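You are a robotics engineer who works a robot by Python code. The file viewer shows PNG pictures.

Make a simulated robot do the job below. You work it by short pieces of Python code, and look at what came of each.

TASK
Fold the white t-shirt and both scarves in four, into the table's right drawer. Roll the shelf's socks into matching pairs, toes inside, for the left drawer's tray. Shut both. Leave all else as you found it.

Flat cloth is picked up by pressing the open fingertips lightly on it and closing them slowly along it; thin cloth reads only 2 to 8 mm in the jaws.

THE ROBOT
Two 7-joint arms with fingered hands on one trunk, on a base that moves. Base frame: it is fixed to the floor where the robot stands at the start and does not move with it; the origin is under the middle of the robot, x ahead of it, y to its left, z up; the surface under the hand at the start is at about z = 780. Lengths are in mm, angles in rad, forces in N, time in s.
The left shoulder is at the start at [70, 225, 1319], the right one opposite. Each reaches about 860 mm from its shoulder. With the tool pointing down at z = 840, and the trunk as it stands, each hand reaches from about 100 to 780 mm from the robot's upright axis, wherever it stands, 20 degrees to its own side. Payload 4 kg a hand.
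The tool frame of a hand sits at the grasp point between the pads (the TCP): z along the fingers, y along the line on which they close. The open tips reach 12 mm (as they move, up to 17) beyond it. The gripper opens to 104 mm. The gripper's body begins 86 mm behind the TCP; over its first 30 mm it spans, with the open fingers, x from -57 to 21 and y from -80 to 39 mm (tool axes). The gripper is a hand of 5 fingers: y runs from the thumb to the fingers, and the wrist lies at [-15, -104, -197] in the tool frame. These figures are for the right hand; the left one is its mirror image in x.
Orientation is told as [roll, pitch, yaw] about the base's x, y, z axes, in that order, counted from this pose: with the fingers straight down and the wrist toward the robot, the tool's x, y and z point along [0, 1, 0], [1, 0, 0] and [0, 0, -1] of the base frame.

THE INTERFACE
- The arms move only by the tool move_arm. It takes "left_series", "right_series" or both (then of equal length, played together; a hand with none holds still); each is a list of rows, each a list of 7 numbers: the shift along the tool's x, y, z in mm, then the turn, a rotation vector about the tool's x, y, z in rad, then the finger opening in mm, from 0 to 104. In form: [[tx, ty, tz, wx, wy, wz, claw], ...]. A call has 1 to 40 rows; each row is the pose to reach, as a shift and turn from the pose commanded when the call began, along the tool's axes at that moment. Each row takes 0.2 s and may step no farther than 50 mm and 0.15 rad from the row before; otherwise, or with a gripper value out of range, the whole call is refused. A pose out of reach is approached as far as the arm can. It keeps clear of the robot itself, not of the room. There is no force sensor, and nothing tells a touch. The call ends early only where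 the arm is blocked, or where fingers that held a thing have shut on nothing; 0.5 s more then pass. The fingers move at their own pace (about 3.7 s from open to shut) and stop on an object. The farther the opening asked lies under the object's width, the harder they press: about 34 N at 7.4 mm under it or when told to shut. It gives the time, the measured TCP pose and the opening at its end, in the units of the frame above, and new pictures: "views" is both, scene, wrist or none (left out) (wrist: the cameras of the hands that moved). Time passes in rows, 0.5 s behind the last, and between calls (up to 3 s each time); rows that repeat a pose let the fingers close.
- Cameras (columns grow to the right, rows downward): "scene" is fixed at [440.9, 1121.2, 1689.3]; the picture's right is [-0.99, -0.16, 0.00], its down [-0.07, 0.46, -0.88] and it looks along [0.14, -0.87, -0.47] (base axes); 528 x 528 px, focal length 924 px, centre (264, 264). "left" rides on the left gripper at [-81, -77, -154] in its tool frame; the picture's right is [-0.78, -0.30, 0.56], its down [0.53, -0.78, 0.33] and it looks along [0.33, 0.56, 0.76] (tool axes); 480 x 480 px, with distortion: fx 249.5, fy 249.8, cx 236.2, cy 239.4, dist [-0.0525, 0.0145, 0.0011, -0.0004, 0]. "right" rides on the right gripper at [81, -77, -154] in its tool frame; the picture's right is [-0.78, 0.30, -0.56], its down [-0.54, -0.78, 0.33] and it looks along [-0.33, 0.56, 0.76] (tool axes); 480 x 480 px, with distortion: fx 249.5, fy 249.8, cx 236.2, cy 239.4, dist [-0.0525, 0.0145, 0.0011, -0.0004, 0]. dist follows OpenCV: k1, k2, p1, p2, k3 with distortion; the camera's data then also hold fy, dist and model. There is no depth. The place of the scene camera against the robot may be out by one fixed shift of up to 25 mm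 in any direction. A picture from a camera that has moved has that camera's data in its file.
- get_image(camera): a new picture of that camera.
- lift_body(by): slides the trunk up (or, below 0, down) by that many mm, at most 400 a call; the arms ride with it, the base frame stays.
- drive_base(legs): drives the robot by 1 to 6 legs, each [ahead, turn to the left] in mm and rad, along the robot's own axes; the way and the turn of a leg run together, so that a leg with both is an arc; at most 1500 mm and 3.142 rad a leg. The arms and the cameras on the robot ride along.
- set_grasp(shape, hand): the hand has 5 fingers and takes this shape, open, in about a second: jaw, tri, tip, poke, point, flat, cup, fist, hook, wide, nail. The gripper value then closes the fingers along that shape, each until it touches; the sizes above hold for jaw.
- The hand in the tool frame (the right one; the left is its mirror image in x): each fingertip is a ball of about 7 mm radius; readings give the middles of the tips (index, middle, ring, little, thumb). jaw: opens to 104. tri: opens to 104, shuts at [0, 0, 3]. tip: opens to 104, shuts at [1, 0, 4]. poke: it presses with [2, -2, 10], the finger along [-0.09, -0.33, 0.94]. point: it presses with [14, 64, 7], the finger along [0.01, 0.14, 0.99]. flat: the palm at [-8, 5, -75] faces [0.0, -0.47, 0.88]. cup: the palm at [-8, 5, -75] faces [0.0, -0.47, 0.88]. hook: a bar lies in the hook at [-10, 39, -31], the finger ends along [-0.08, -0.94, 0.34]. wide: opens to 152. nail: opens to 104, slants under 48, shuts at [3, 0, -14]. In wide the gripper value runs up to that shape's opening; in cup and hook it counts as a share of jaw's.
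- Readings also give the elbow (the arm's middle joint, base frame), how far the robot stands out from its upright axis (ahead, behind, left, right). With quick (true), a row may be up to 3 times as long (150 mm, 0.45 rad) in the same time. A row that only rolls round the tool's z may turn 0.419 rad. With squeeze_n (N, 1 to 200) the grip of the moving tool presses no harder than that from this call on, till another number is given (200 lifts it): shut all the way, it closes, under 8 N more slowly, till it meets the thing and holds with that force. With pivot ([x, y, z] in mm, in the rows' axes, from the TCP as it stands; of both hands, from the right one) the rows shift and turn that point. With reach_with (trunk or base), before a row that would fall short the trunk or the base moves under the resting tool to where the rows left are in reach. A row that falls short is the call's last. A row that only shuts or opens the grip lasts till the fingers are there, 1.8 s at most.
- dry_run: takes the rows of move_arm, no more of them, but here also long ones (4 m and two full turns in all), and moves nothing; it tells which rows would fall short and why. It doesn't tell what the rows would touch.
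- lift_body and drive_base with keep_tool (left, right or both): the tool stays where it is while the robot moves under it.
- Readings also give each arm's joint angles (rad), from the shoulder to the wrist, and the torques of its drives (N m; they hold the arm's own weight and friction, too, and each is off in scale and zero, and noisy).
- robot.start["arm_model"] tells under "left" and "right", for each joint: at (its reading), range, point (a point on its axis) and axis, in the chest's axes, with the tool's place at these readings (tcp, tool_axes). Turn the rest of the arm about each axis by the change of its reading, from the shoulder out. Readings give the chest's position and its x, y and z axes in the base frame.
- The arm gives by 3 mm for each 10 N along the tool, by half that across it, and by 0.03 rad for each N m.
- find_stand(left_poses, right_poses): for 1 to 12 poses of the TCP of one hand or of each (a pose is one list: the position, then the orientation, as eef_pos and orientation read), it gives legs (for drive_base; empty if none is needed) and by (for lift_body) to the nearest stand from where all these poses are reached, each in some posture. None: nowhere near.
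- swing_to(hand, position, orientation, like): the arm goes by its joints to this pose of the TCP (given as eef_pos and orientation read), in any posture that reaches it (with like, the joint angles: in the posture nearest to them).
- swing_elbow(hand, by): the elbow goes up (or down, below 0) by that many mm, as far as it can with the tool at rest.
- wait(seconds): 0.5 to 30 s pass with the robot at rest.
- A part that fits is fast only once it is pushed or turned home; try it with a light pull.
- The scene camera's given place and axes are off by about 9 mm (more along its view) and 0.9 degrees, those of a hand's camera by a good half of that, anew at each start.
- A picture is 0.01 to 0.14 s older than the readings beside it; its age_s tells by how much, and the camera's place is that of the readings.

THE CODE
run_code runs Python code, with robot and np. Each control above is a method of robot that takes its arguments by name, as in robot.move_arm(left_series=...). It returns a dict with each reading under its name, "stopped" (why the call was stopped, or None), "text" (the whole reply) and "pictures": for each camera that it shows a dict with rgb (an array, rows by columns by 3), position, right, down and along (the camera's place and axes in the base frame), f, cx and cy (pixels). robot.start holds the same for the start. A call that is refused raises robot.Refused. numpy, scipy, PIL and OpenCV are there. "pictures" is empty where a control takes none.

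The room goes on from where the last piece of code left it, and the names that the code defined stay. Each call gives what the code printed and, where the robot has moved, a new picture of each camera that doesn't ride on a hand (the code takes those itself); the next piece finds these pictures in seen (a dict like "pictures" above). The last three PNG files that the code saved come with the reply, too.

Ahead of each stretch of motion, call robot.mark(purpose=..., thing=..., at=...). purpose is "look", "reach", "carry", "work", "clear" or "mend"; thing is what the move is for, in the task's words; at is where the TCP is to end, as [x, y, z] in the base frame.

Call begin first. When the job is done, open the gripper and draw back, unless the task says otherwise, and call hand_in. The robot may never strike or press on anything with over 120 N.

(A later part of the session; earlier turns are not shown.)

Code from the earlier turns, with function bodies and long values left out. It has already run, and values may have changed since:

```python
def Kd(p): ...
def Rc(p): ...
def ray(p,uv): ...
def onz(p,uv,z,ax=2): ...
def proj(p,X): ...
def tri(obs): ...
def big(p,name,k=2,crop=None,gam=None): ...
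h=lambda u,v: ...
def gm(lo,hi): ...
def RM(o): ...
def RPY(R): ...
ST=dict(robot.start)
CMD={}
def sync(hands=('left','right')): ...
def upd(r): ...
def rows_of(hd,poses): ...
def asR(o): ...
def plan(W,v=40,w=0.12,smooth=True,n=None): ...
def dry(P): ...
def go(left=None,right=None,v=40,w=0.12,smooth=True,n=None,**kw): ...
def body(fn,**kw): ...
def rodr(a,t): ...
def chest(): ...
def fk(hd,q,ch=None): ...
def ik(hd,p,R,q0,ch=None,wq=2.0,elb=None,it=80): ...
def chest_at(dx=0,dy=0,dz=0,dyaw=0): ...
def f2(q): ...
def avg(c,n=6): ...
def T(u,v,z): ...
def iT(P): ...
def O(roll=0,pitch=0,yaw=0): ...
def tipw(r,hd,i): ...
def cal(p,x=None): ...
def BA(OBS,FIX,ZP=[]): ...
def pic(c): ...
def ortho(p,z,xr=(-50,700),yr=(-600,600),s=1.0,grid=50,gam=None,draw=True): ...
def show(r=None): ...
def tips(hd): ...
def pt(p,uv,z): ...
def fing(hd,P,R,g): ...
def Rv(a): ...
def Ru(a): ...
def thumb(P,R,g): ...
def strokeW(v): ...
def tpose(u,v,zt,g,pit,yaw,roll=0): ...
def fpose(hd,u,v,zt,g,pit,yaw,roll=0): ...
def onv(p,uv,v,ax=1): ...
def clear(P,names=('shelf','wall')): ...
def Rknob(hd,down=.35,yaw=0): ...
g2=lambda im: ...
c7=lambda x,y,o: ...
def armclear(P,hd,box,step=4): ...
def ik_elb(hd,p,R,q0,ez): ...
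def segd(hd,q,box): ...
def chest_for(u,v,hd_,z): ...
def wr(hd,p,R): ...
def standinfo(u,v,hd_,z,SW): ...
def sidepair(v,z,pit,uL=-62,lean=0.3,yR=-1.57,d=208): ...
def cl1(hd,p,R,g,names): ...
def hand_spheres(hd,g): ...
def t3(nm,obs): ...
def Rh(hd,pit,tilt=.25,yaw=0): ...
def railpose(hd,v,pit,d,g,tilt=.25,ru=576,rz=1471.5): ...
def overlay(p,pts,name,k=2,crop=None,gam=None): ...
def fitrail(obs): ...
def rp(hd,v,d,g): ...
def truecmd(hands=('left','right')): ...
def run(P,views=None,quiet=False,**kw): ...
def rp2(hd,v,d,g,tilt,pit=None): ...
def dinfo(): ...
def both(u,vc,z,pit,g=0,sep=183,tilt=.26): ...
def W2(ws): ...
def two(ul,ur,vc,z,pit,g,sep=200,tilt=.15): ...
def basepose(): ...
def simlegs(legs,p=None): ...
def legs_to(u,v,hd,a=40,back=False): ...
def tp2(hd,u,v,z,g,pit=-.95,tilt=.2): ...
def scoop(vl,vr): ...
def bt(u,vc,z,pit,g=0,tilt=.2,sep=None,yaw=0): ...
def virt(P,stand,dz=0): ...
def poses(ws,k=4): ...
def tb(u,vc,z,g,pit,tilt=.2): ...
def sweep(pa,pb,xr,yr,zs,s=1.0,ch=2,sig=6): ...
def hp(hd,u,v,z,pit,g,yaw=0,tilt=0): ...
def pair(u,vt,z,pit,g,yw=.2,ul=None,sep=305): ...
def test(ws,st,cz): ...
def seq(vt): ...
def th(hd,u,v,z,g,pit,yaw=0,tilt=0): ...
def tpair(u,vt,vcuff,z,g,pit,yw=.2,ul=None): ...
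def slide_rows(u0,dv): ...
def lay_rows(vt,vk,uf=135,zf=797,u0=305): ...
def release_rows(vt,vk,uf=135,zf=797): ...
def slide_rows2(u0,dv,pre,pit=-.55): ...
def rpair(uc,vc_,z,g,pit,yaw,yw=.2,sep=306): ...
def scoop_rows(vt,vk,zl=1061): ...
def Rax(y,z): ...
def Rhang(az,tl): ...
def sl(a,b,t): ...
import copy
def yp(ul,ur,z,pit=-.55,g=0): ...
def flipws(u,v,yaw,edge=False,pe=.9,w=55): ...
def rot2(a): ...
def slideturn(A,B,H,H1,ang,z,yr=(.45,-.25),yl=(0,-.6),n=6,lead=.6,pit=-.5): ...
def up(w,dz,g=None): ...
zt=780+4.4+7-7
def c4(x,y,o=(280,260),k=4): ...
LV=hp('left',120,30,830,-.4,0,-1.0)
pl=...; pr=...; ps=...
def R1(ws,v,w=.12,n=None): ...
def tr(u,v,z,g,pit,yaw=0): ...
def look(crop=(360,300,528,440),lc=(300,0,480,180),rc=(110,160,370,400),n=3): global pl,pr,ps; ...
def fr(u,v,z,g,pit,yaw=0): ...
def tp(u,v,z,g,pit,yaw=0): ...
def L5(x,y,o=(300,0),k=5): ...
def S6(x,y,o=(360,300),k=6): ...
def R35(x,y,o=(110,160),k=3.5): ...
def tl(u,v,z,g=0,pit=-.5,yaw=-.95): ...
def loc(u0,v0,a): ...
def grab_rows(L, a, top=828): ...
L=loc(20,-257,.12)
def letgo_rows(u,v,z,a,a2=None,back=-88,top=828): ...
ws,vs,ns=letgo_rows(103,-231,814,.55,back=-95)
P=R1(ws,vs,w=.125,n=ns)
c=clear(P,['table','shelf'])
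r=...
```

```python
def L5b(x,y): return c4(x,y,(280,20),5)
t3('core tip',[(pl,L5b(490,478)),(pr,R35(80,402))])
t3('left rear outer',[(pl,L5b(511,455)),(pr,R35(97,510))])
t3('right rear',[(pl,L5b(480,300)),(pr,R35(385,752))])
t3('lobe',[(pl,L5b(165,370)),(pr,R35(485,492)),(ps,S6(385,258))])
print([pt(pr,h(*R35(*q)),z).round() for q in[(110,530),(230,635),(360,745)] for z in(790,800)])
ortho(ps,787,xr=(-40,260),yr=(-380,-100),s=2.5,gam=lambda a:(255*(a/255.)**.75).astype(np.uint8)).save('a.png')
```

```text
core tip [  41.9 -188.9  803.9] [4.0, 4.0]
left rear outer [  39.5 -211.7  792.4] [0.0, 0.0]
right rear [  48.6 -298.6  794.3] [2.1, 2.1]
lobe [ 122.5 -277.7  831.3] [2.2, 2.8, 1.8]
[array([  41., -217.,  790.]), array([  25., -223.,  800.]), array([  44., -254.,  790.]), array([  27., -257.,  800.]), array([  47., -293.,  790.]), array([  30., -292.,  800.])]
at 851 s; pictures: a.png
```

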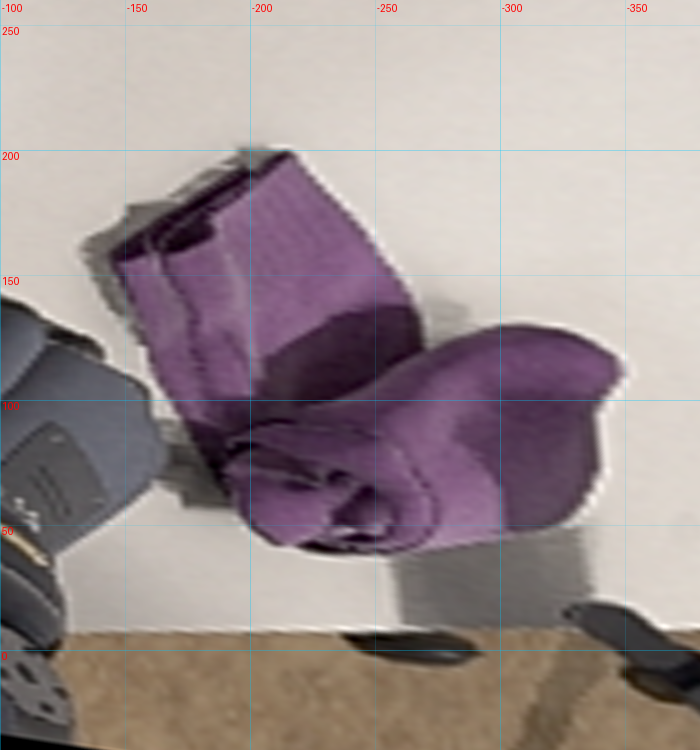

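```python
L=loc(42,-252,.2)
ws,vs,ns=grab_rows(L,.2,top=830)
P=R1(ws,vs,w=.125,n=ns)
r=dry(P); c=clear(P,['table','drawerR'])
if 'short' not in r['text'] and c['right-table'][0]>-3:
    robot.mark(purpose='work',thing='purple socks',at=list(P['right'][-1][0]))
    r=run(P); print(tips('right').round())
    if 1.5<ST['right_opening']<25 and not r.get('early'):
        ws=[tp(34,-259,807,0,-.7,.24),tp(16,-270,827,0,-.3,.32),tp(42,-261,852,0,.15,.45),tp(84,-243,848,0,.6,.6),tp(110,-229,824,0,.85,.68),tp(114,-226,811,0,.88,.68)]
        ws.append(ws[-1])
        P=R1(ws,[8,8,10,10,9,6,5],w=.125,n=[0,0,0,0,0,0,1])
        r=dry(P)
        if 'short' not in r['text']:
            robot.mark(purpose='work',thing='purple socks',at=list(P['right'][-1][0]))
            r=run(P)
    look(lc=(280,20,460,200)); print(tips('right').round())
```

```text
20 rows: every row is in reach
right fingertips at the last pose, as now bent (base frame): [[351.0, -231.0, 822.0], [355.0, -247.0, 821.0], [357.0, -264.0, 824.0], [355.0, -280.0, 835.0], [307.0, -250.0, 770.0]]
clearance {'right-table': (-2.4, 15, 36), 'right-drawerR': (27.6, 15, 36)}
left uvz [119.1  30.1 831.8] cmd [120.  30. 830.] rpy [-0.0, -0.41, -1.01] open 0.0 elbow [ -10.8  490.2 1078. ] q [0.53, 0.97, -1.46, 2.1, -0.39, -0.42, 1.24]
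right uvz [  57.8 -248.7  798.5] cmd [  58.  -248.8  796.9] rpy [0.0, -0.85, 0.2] open 11.6 elbow [-371. -407. 1037.] q [-0.49, 0.82, -0.54, 1.85, 1.0, 0.56, -0.53]
t 855.3 base uv [-273.2   41.6] hd -0.170 chest z 1253.5 out [430.0, 270.0, 530.0, 560.0]
[[  71. -245.  808.]
 [  72. -258.  808.]
 [  71. -275.  805.]
 [  65. -291.  815.]
 [  57. -248.  799.]]
24 rows: every row is in reach
right fingertips at the last pose, as now bent (base frame): [[386.0, -211.0, 797.0], [395.0, -221.0, 798.0], [405.0, -233.0, 804.0], [423.0, -237.0, 811.0], [382.0, -216.0, 813.0]]
left uvz [119.3  30.1 831.7] cmd [120.  30. 830.] rpy [-0.0, -0.41, -1.01] open 0.0 elbow [ -10.8  490.2 1078. ] q [0.53, 0.97, -1.46, 2.1, -0.39, -0.42, 1.24]
right uvz [ 113.2 -226.7  812. ] cmd [ 114. -226.  811.] rpy [-0.0, 0.88, 0.68] open 9.7 elbow [ -67.2 -329.8 1003. ] q [0.62, 0.37, -0.89, 1.52, 0.66, -1.92, -0.07]
t 861.1 base uv [-273.2   41.6] hd -0.170 chest z 1253.2 out [550.0, 270.0, 530.0, 430.0]
[[ 118. -222.  798.]
 [ 125. -231.  800.]
 [ 134. -245.  805.]
 [ 152. -250.  812.]
 [ 111. -226.  813.]]
at 861 s; pictures: scene, l.png, r.png, s.png
```

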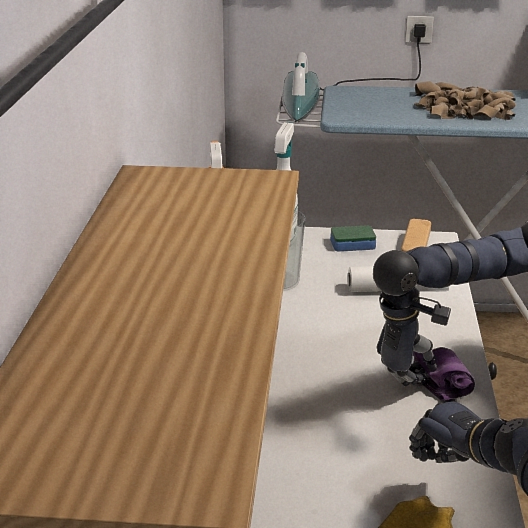

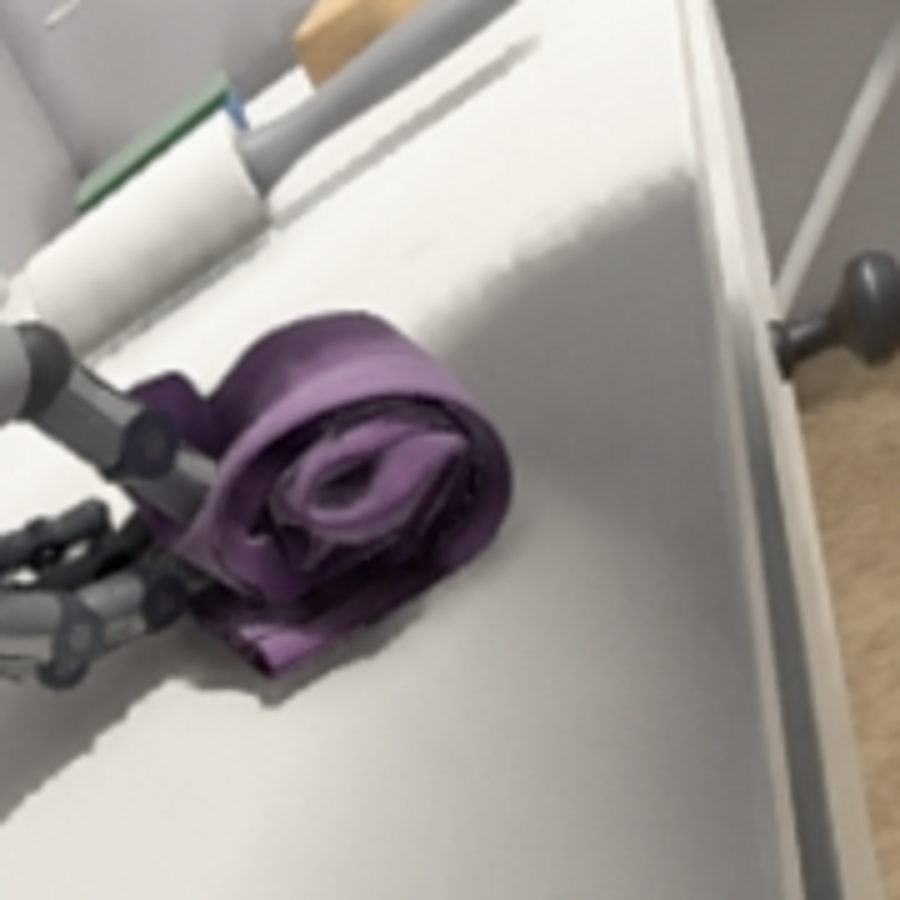

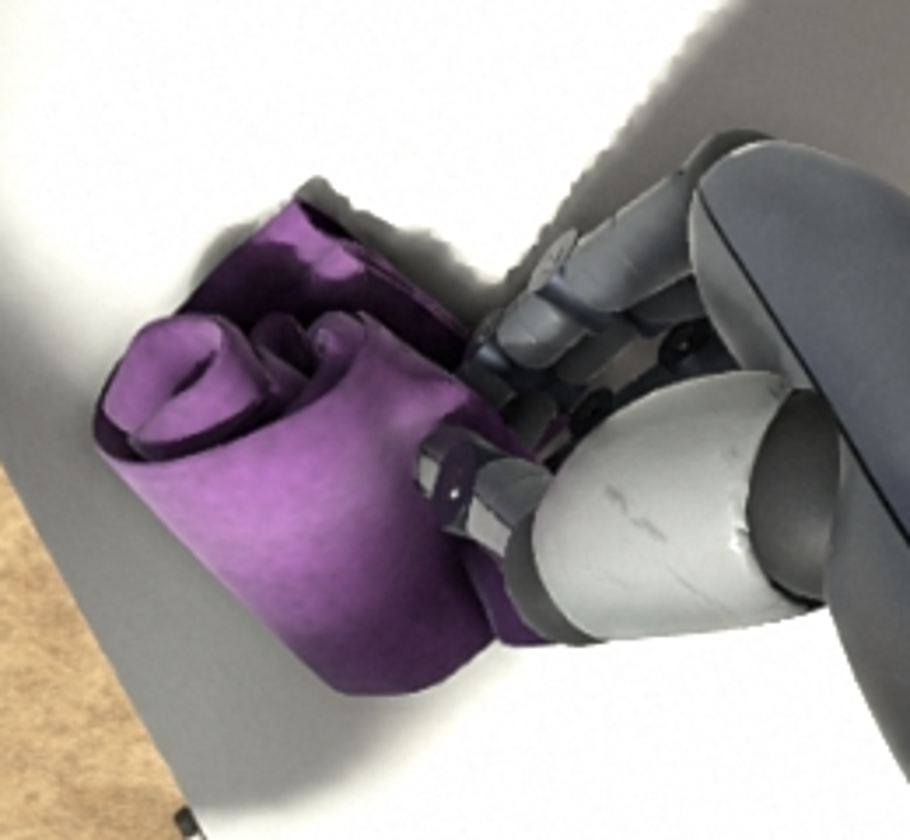

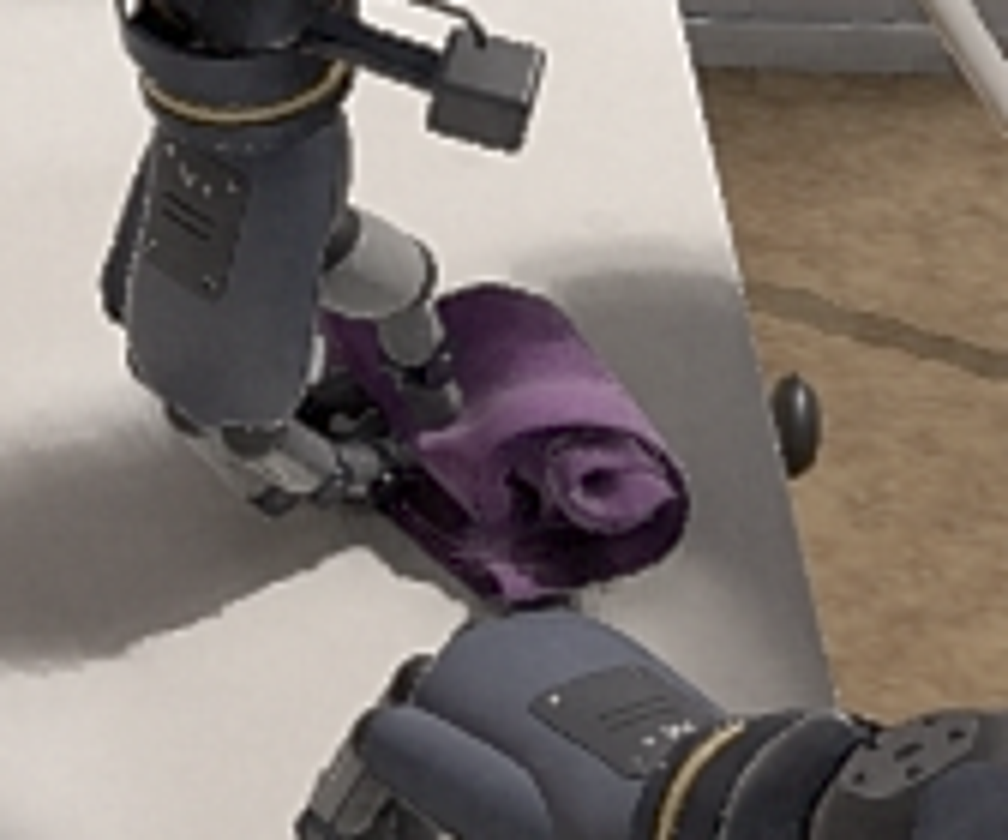

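```python
def lane_ws(V):
    sc=[tr(-62,V,750,74,-.95),tr(-7,V,730,90,-.98),tr(-6,V,789,0,-.95),tp(22,V,831,0,.1),tp(53,V,808,0,.9),tr(53,V,791,42,-.4),fr(66,V,791,40,.42),fr(9,V,791,22,-1.0),tp(35,V,837,0,.15),tp(81,V,814,0,.9)]
    s2=[tr(0,V,790,56,-.85,.2),tp(10,V-10,826,0,-.3,.3),tp(78,V+15,845,0,.6,.6),tp(112,V+35,811,0,.88,.8),tr(20,V-10,825,56,-.85,.8)]
    return [{'right':w} for w in sc+s2]
def tst(ws,st,cz=1253):
    PP=virt(poses(ws,2),st,cz-ST['chest position'][2])
    r=robot.dry_run(**{hd+'_series':rows_of(hd,ps_) for hd,ps_ in PP.items()})
    return ' | '.join('ok' if 'every row' in l else l[:150] for l in r['text'].split('\n') if 'fingertips' not in l)
for V in(-80,):
    sy=slideturn((160,130),(152,422),(215,275),(182,V+14),np.radians(-66),zt,yr=(.7,-.45),yl=(.1,-1.05),n=4)
    for st in[(-273,42,-.17),(-400,40,.2),(-400,60,0),(-360,50,.1),(-350,120,.2),(-330,150,0),(-275,200,0),(-275,230,-.17)]:
        print(V,st,tst(lane_ws(V),st)); print('      slide',tst(sy,st))
```

```text
A [ 27. -75.] B [291.  51.]
-80 (-273, 42, -0.17) ok
      slide ok
-80 (-400, 40, 0.2) ok
      slide left hand would fall short: row 9 (row 9: the arm is stretched; short by 21.0 mm and 0.14 rad; the last pose is in reach with the trunk moved by -100.
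-80 (-400, 60, 0) ok
      slide ok
-80 (-360, 50, 0.1) ok
      slide ok
-80 (-350, 120, 0.2) ok
      slide ok
-80 (-330, 150, 0) ok
      slide ok
-80 (-275, 200, 0) ok
      slide ok
-80 (-275, 230, -0.17) ok
      slide ok
at 861 s; pictures: scene
```

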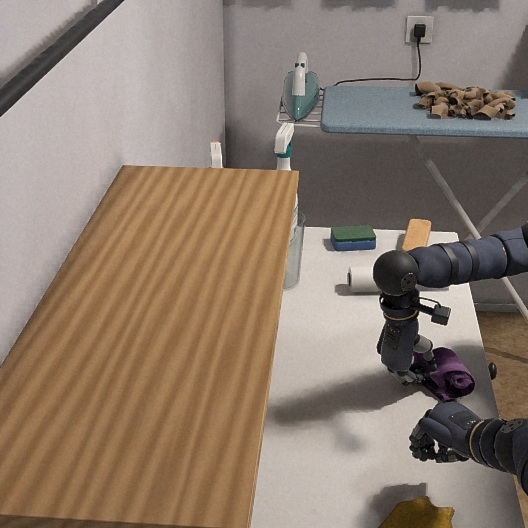

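```python
A0,B0,H0=map(np.array,((160.,130),(152.,422),(215.,275)))
def ypose(A,ang,z=zt):
    B=np.array(A)+rot2(np.radians(ang))@(B0-A0); a=np.radians(ang)
    return {'right':th('right',*A,z,0,-.5,.72+a),'left':th('left',*B,z,0,-.5,.12+a)}
sy=[ypose(A0,0),ypose((200,30),-2),ypose((180,-52),-22),ypose((108,-76),-50),ypose((29,-75),-65)]
L=loc(111,-226,.68)
WR=[tr(*L(2),816,16,.6,.68),tr(*L(10),810,28,.25,.68),tr(*L(16),803,32,-.15,.68),tr(*L(15),850,30,-.4,.68),tr(150,-60,880,10,-.5,.7)]
WL=[LV,LV,hp('left',125,60,865,-.4,0,-.9),hp('left',140,200,890,-.45,0,-.5),hp('left',150,340,885,-.5,0,-.1)]
ws=[{'right':a,'left':b} for a,b in zip(WR,WL)]+[up(sy[0],50),up(sy[0],15),sy[0],sy[0]]
P=plan(W2(ws),v=[6,6,20,30,36,36,16,8,8],w=.125,n=[3,3,3,0,0,0,0,0,1])
r=dry(P); c=clear(P,['table','shelf'])
P2=plan(W2(ws+sy[1:]),v=30); r2=dry(P2); clear(P2,['shelf'])
```

```text
29 rows: every row is in reach
left fingertips at the last pose, as now bent (base frame): [[380.0, 428.0, 788.0], [379.0, 447.0, 789.0], [374.0, 462.0, 792.0], [367.0, 475.0, 804.0], [371.0, 437.0, 788.0]]
right fingertips at the last pose, as now bent (base frame): [[413.0, 157.0, 794.0], [420.0, 147.0, 794.0], [429.0, 132.0, 794.0], [436.0, 118.0, 806.0], [401.0, 146.0, 790.0]]
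clearance {'left-table': (-4.4, 29, 36), 'left-shelf': (209.4, 13, 35), 'right-table': (-4.4, 29, 36), 'right-shelf': (137.3, 1, 53), 'hands': (125.3, 1)}
42 rows: every row is in reach
left fingertips at the last pose, as now bent (base frame): [[536.0, 68.0, 790.0], [552.0, 76.0, 791.0], [564.0, 87.0, 795.0], [573.0, 99.0, 806.0], [540.0, 79.0, 790.0]]
right fingertips at the last pose, as now bent (base frame): [[305.0, -79.0, 795.0], [298.0, -89.0, 795.0], [289.0, -104.0, 795.0], [279.0, -116.0, 807.0], [289.0, -72.0, 791.0]]
clearance {'left-shelf': (168.0, 41, 53), 'right-shelf': (139.9, 1, 53), 'hands': (127.1, 1)}
at 861 s; pictures: scene
```

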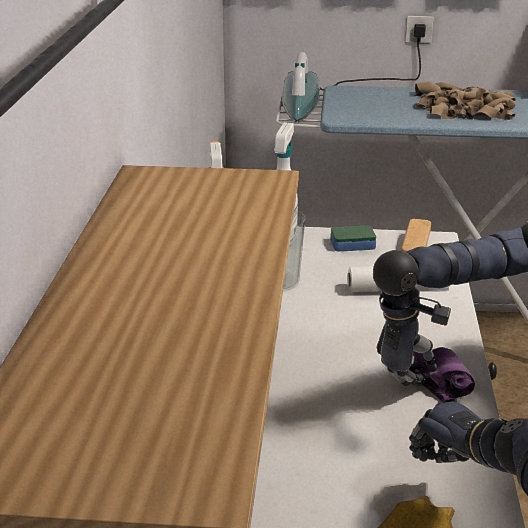

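```python
Pa={hd:P[hd][:13] for hd in P}; Pb={hd:P[hd][13:] for hd in P}
robot.mark(purpose='clear',thing='purple socks',at=list(Pa['right'][-1][0]))
r=run(Pa,quiet=True)
if not r.get('early'):
    robot.mark(purpose='reach',thing='yellow socks',at=list(Pb['right'][-1][0]))
    r=run(Pb,quiet=True)
if not r.get('early'):
    P=plan(W2([sy[1]]),v=12)
    robot.mark(purpose='work',thing='yellow socks',at=list(P['right'][-1][0]))
    r=run(P)
pl,pr,ps=avg('left',2),avg('right',2),avg('scene',3)
big(pl,'l.png',2);big(pr,'r.png',2);big(ps,'s.png',4,crop=(280,260,528,528))
```

```text
left uvz [207.3 322.7 793.6] cmd [207.4 322.5 791. ] rpy [-0.0, -0.5, 0.09] open 0.0 elbow [ -72.1  542.  1123. ] q [0.23, 1.22, -1.31, 1.92, -0.78, -1.06, 2.21]
right uvz [202.4  34.2 792.5] cmd [204.1  33.3 791. ] rpy [-0.0, -0.5, 0.69] open 0.0 elbow [-177.2 -259.3  933. ] q [0.18, 0.21, -0.84, 1.61, 0.33, -0.45, -0.08]
t 871.2 base uv [-273.2   41.6] hd -0.170 chest z 1253.7 out [510.0, 270.0, 570.0, 370.0]
at 872 s; pictures: scene, l.png, r.png, s.png
```

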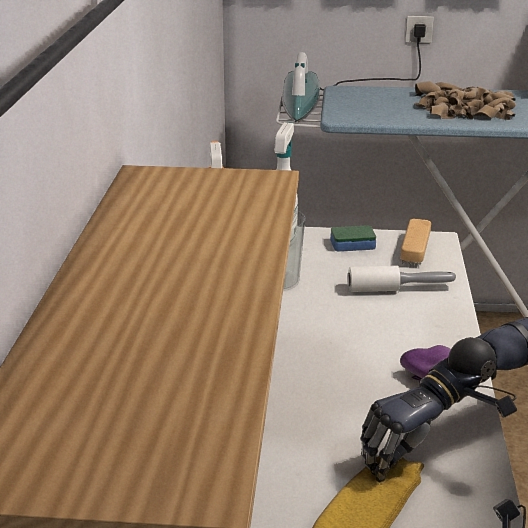

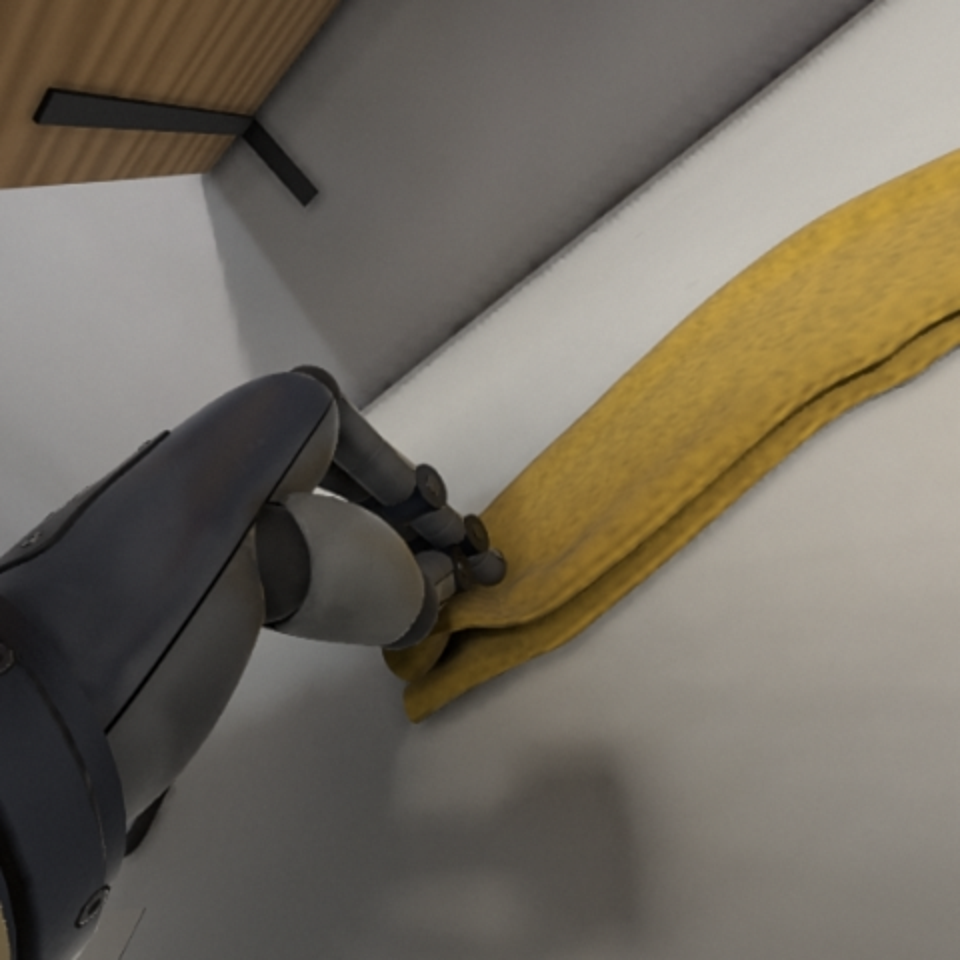

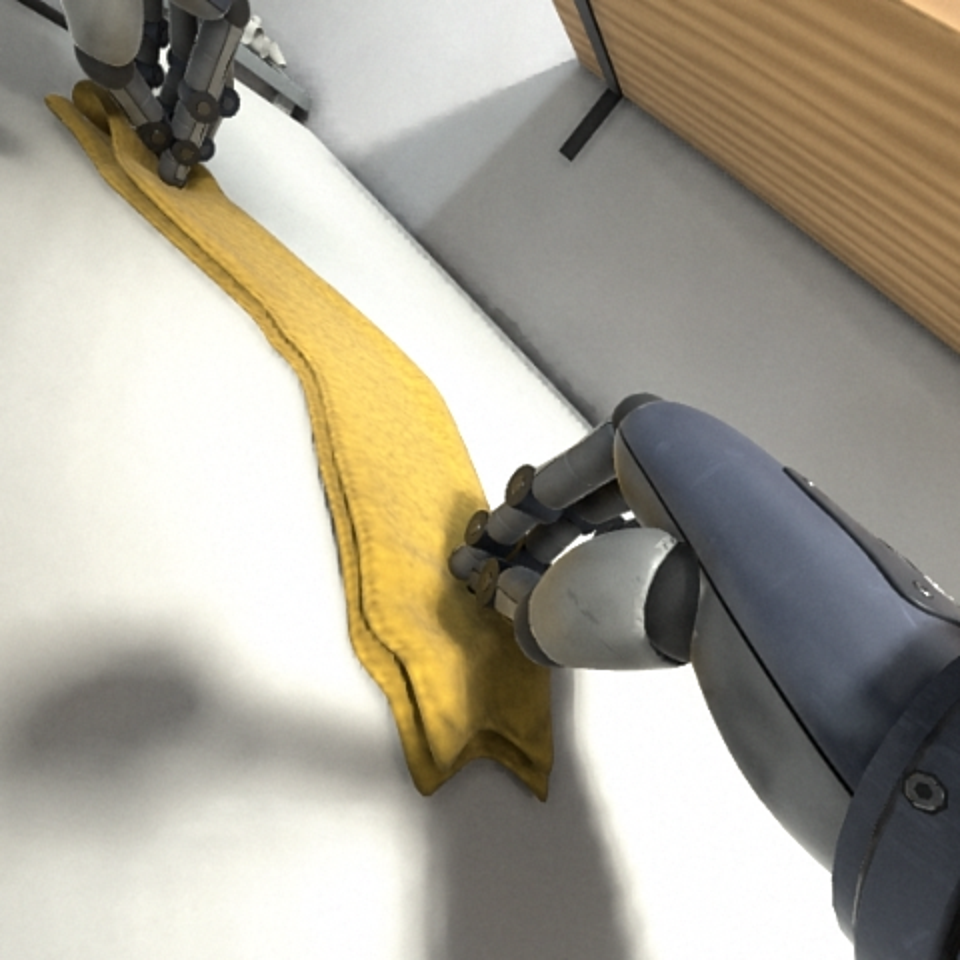

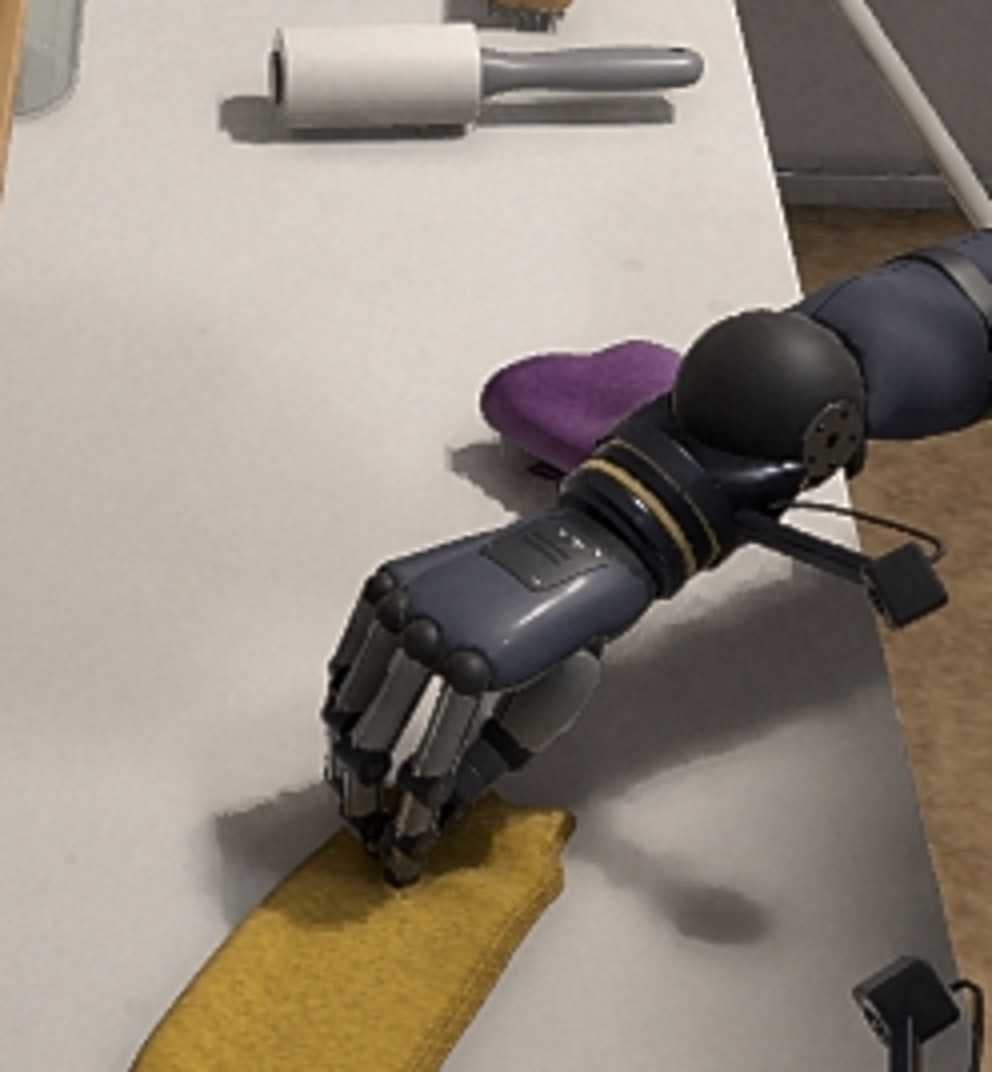

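```python
P=plan(W2(sy[2:]),v=13,w=.1)
r=dry(P)
if 'short' not in r['text']:
    robot.mark(purpose='work',thing='yellow socks',at=list(P['right'][-1][0]))
    r=run(P)
pl,pr,ps=avg('left',2),avg('right',2),avg('scene',3)
big(pl,'l.png',2);big(pr,'r.png',2);big(ps,'s.png',4,crop=(280,260,528,528))
```

```text
25 rows: every row is in reach
left fingertips at the last pose, as now bent (base frame): [[532.0, 73.0, 789.0], [551.0, 75.0, 790.0], [562.0, 89.0, 792.0], [570.0, 101.0, 804.0], [542.0, 74.0, 795.0]]
right fingertips at the last pose, as now bent (base frame): [[299.0, -70.0, 791.0], [289.0, -86.0, 790.0], [280.0, -100.0, 791.0], [272.0, -114.0, 804.0], [292.0, -77.0, 795.0]]
left uvz [292.6  51.3 793.7] cmd [293.   51.2 791. ] rpy [0.0, -0.5, -1.01] open 0.0 elbow [   6.   434.8 1033. ] q [0.5, 0.74, -1.07, 1.46, -0.99, 0.18, 1.78]
right uvz [ 33.2 -76.9 792.5] cmd [ 33.8 -77.1 791. ] rpy [-0.01, -0.5, -0.41] open 0.0 elbow [-364.8 -207.9  947. ] q [-0.42, 0.16, -0.91, 1.91, -1.37, -1.18, 1.41]
t 881.5 base uv [-273.2   41.6] hd -0.170 chest z 1254.1 out [590.0, 270.0, 490.0, 350.0]
at 883 s; pictures: scene, l.png, r.png, s.png
```

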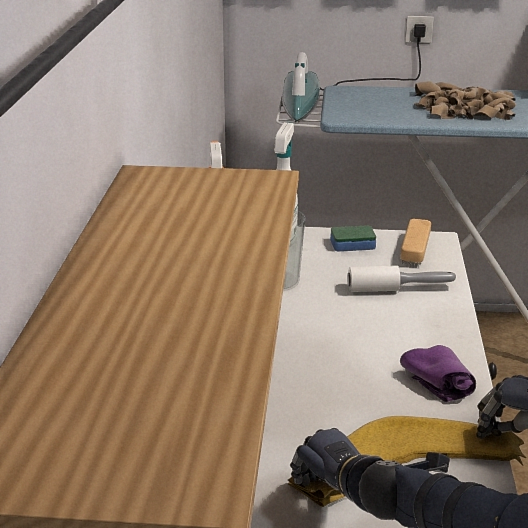

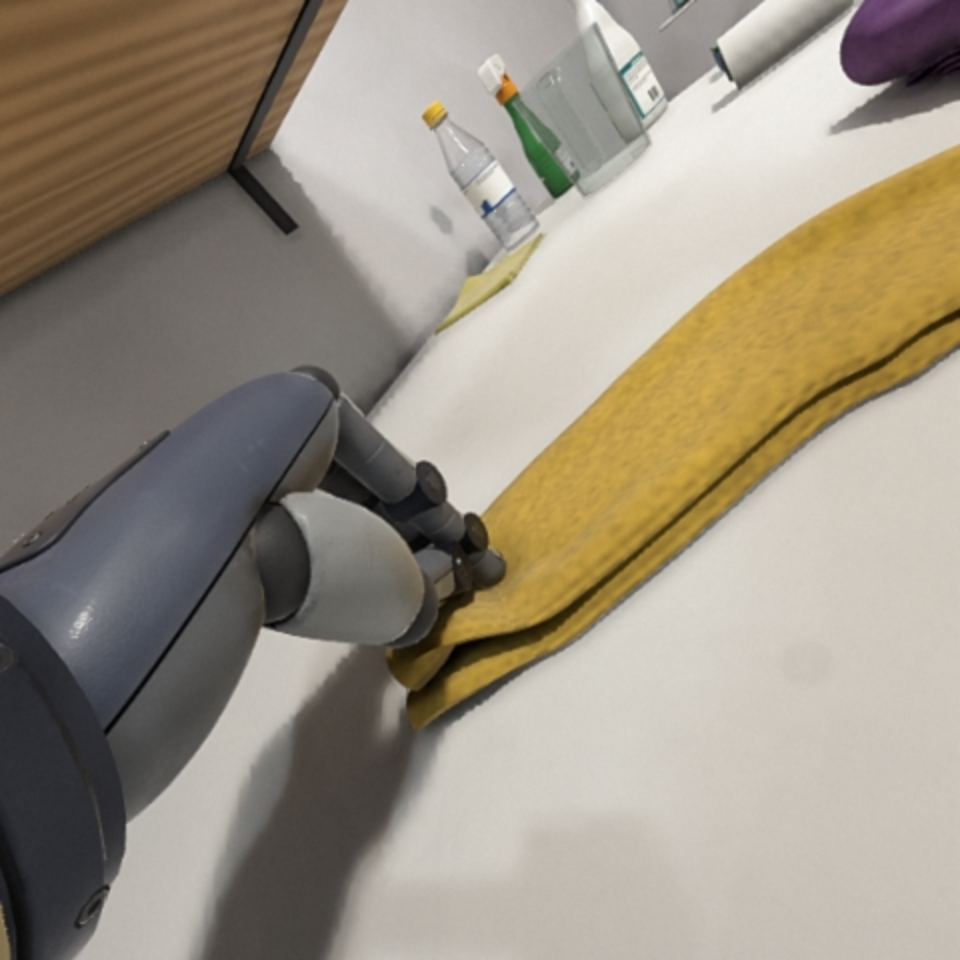

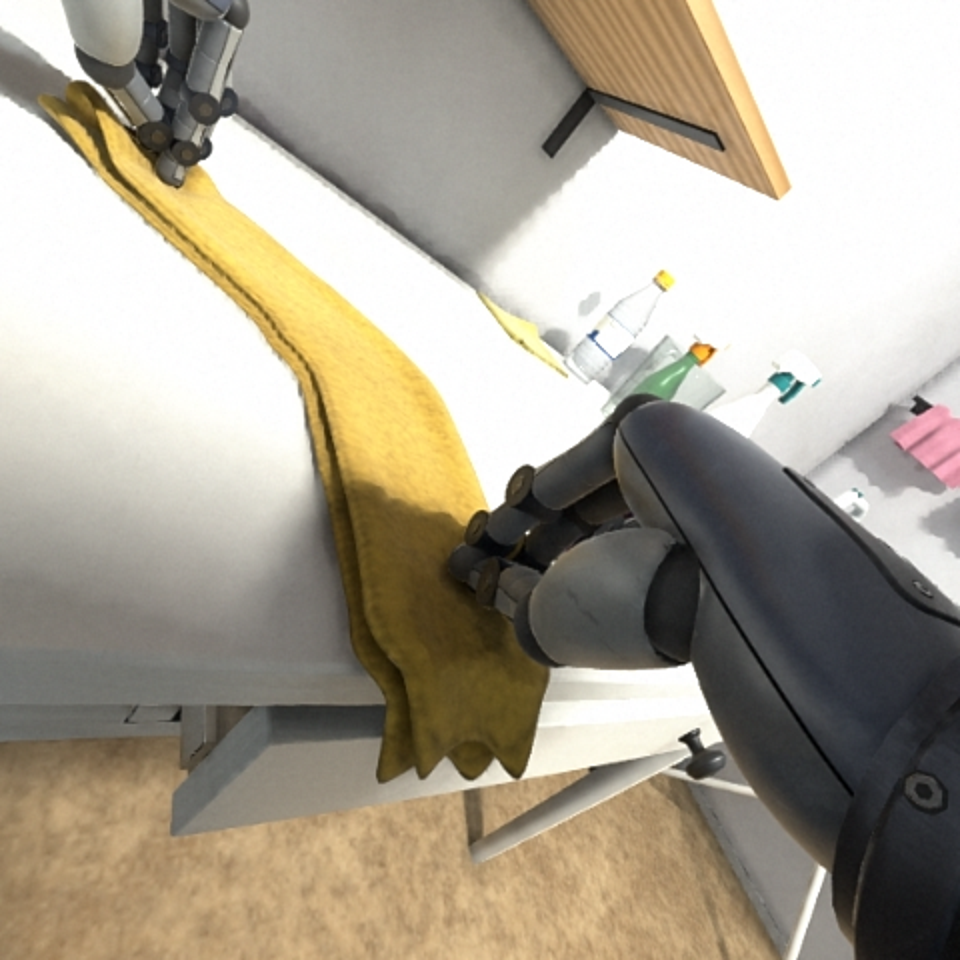

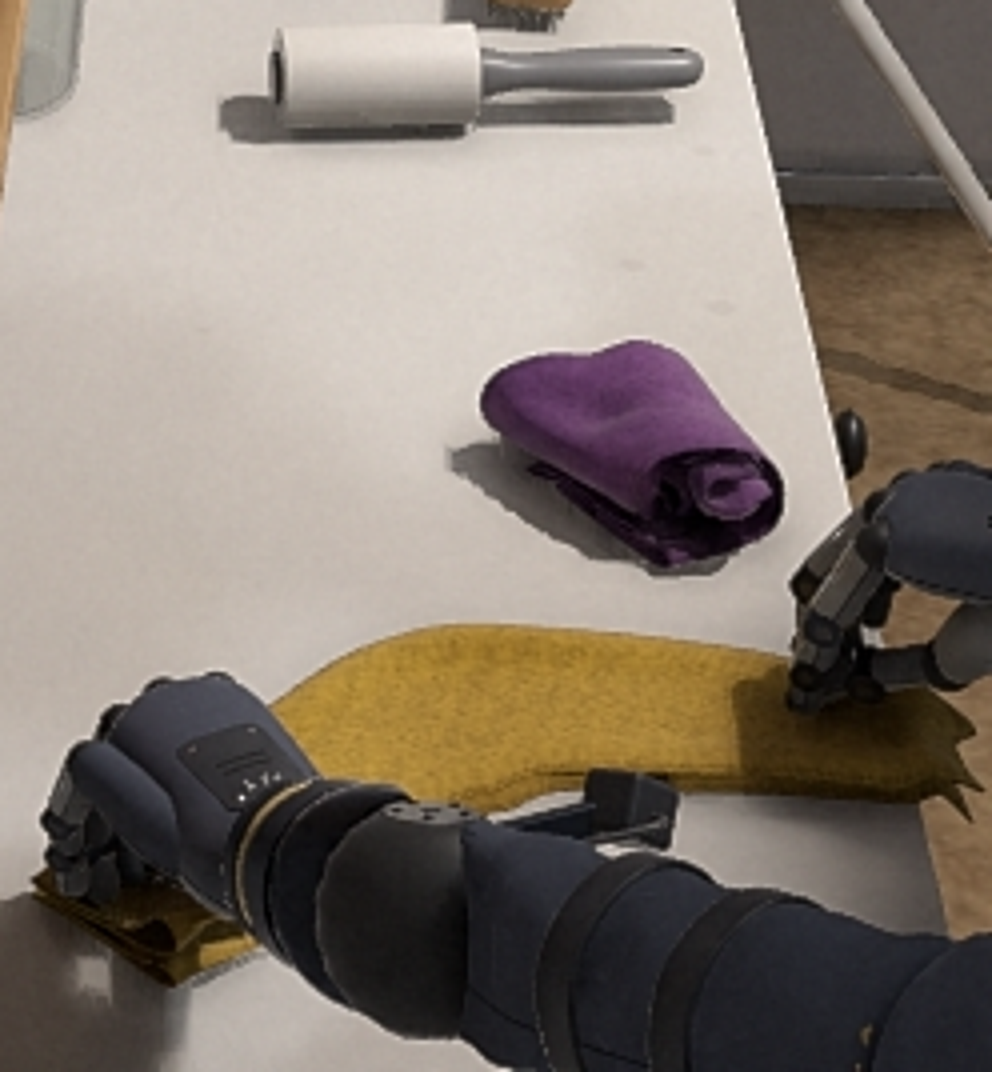

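```python
t3('lower inner',[(pr,(381,782)),(ps,c4(971,821))])
t3('upper inner',[(pr,(422,778)),(ps,c4(981,793))])
t3('upper mid',[(pr,(517,778)),(ps,c4(978,733))])
print([onv(pr,h(471,780),u_,0).round() for u_ in(-12,-18,-24)])
ortho(pr,783,xr=(-60,340),yr=(-200,120),s=2).save('a.png')
```

```text
lower inner [-21.4 -47.1 756.3] [0.1, 0.1]
upper inner [-24.9 -54.2 765.5] [0.5, 0.5]
upper mid [-29.5 -92.1 766.8] [1.6, 1.6]
[array([ -12., -129.,  712.]), array([ -18., -107.,  733.]), array([-24., -85., 755.])]
at 883 s; pictures: a.png
```

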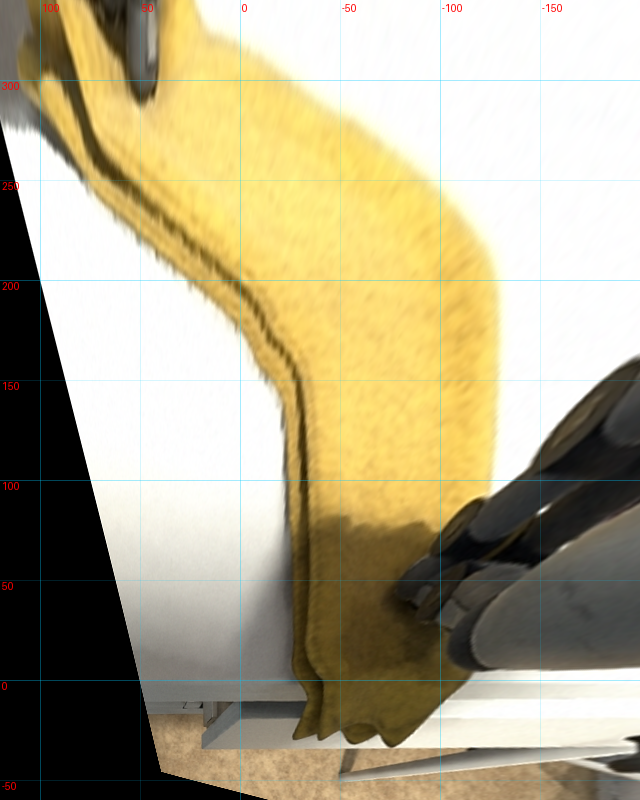

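```python
V=-71
LV2=hp('left',120,215,830,-.4,0,-1.0)
r0=(CMD['right'][0]+[0,0,25],CMD['right'][1],0); l0=(CMD['left'][0]+[0,0,30],CMD['left'][1],0)
WR=[r0,tr(-50,V,812,45,-.8,-.15),tr(-60,V,750,72,-.95),tr(-42,V,736,76,-.95),tr(-8,V,735,78,-.95),tr(-9,V,746,72,-.95),tr(-15,V,762,56,-.95),tr(-10,V,776,38,-.95),tr(-6,V,788,18,-.95),tr(-4,V,790,0,-.95),tr(-4,V,790,0,-.95)]
WL=[l0,hp('left',215,135,850,-.45,0,-1.0)]+[LV2]*9
P=plan({'right':WR,'left':WL},v=[10,22,22,12,11,7,7,6,6,5,5],w=.11,n=[0,0,0,0,0,2,3,4,4,4,2])
r=dry(P); c=clear(P,['table','drawerR'])
keep=copy.deepcopy(CMD)
P_all={'right':P['right']+poses([{'right':w} for w in [tp(2,V,822,0,-.5),tp(22,V,831,0,.1),tp(53,V,808,0,.9),tr(53,V,791,42,-.4),fr(66,V,791,40,.42),fr(9,V,791,22,-1.0),tp(81,V,814,0,.9)]],2)['right']}
dry(P_all)
```

```text
39 rows: every row is in reach
left fingertips at the last pose, as now bent (base frame): [[347.0, 224.0, 828.0], [367.0, 227.0, 828.0], [377.0, 240.0, 830.0], [386.0, 252.0, 842.0], [358.0, 224.0, 833.0]]
right fingertips at the last pose, as now bent (base frame): [[260.0, -64.0, 802.0], [257.0, -82.0, 798.0], [255.0, -98.0, 798.0], [248.0, -115.0, 808.0], [255.0, -72.0, 803.0]]
clearance {'right-table': (-0.4, 31, 36), 'right-drawerR': (3.2, 20, 36), 'left-table': (6.7, 1, 36), 'left-drawerR': (76.2, 1, 0), 'hands': (177.3, 2)}
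52 rows: every row is in reach
right fingertips at the last pose, as now bent (base frame): [[337.0, -58.0, 807.0], [336.0, -76.0, 812.0], [338.0, -92.0, 815.0], [351.0, -107.0, 820.0], [340.0, -66.0, 812.0]]
at 885 s; pictures: scene
```

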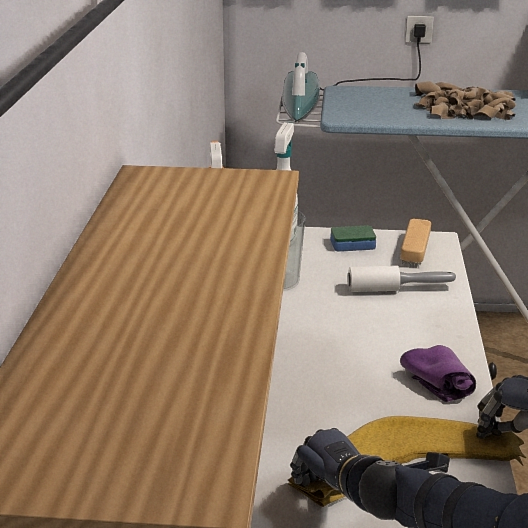

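```python
robot.mark(purpose='reach',thing='yellow socks',at=list(P['right'][-1][0]))
r=run(P)
def looky(**k): look(crop=(360,370,528,510),**k)
looky(); print(tips('right').round())
```

```text
left uvz [119.8 215.5 830. ] cmd [120. 215. 830.] rpy [-0.0, -0.4, -1.0] open 0.0 elbow [-169.5  552.5 1118. ] q [-0.58, 1.12, -0.19, 2.0, -0.94, 0.26, 1.62]
right uvz [ -2.7 -71.5 799.2] cmd [ -2.1 -71.  798.3] rpy [-0.0, -0.94, 0.0] open 0.0 elbow [-356.8 -312.8  967. ] q [-0.36, 0.49, -1.12, 1.76, -1.94, -1.1, 2.0]
t 895.3 base uv [-273.2   41.6] hd -0.170 chest z 1252.7 out [400.0, 270.0, 580.0, 460.0]
[[   4.  -67.  802.]
 [   3.  -83.  799.]
 [  -3. -100.  798.]
 [ -11. -115.  807.]
 [  -4.  -71.  793.]]
at 895 s; pictures: scene, l.png, r.png, s.png
```

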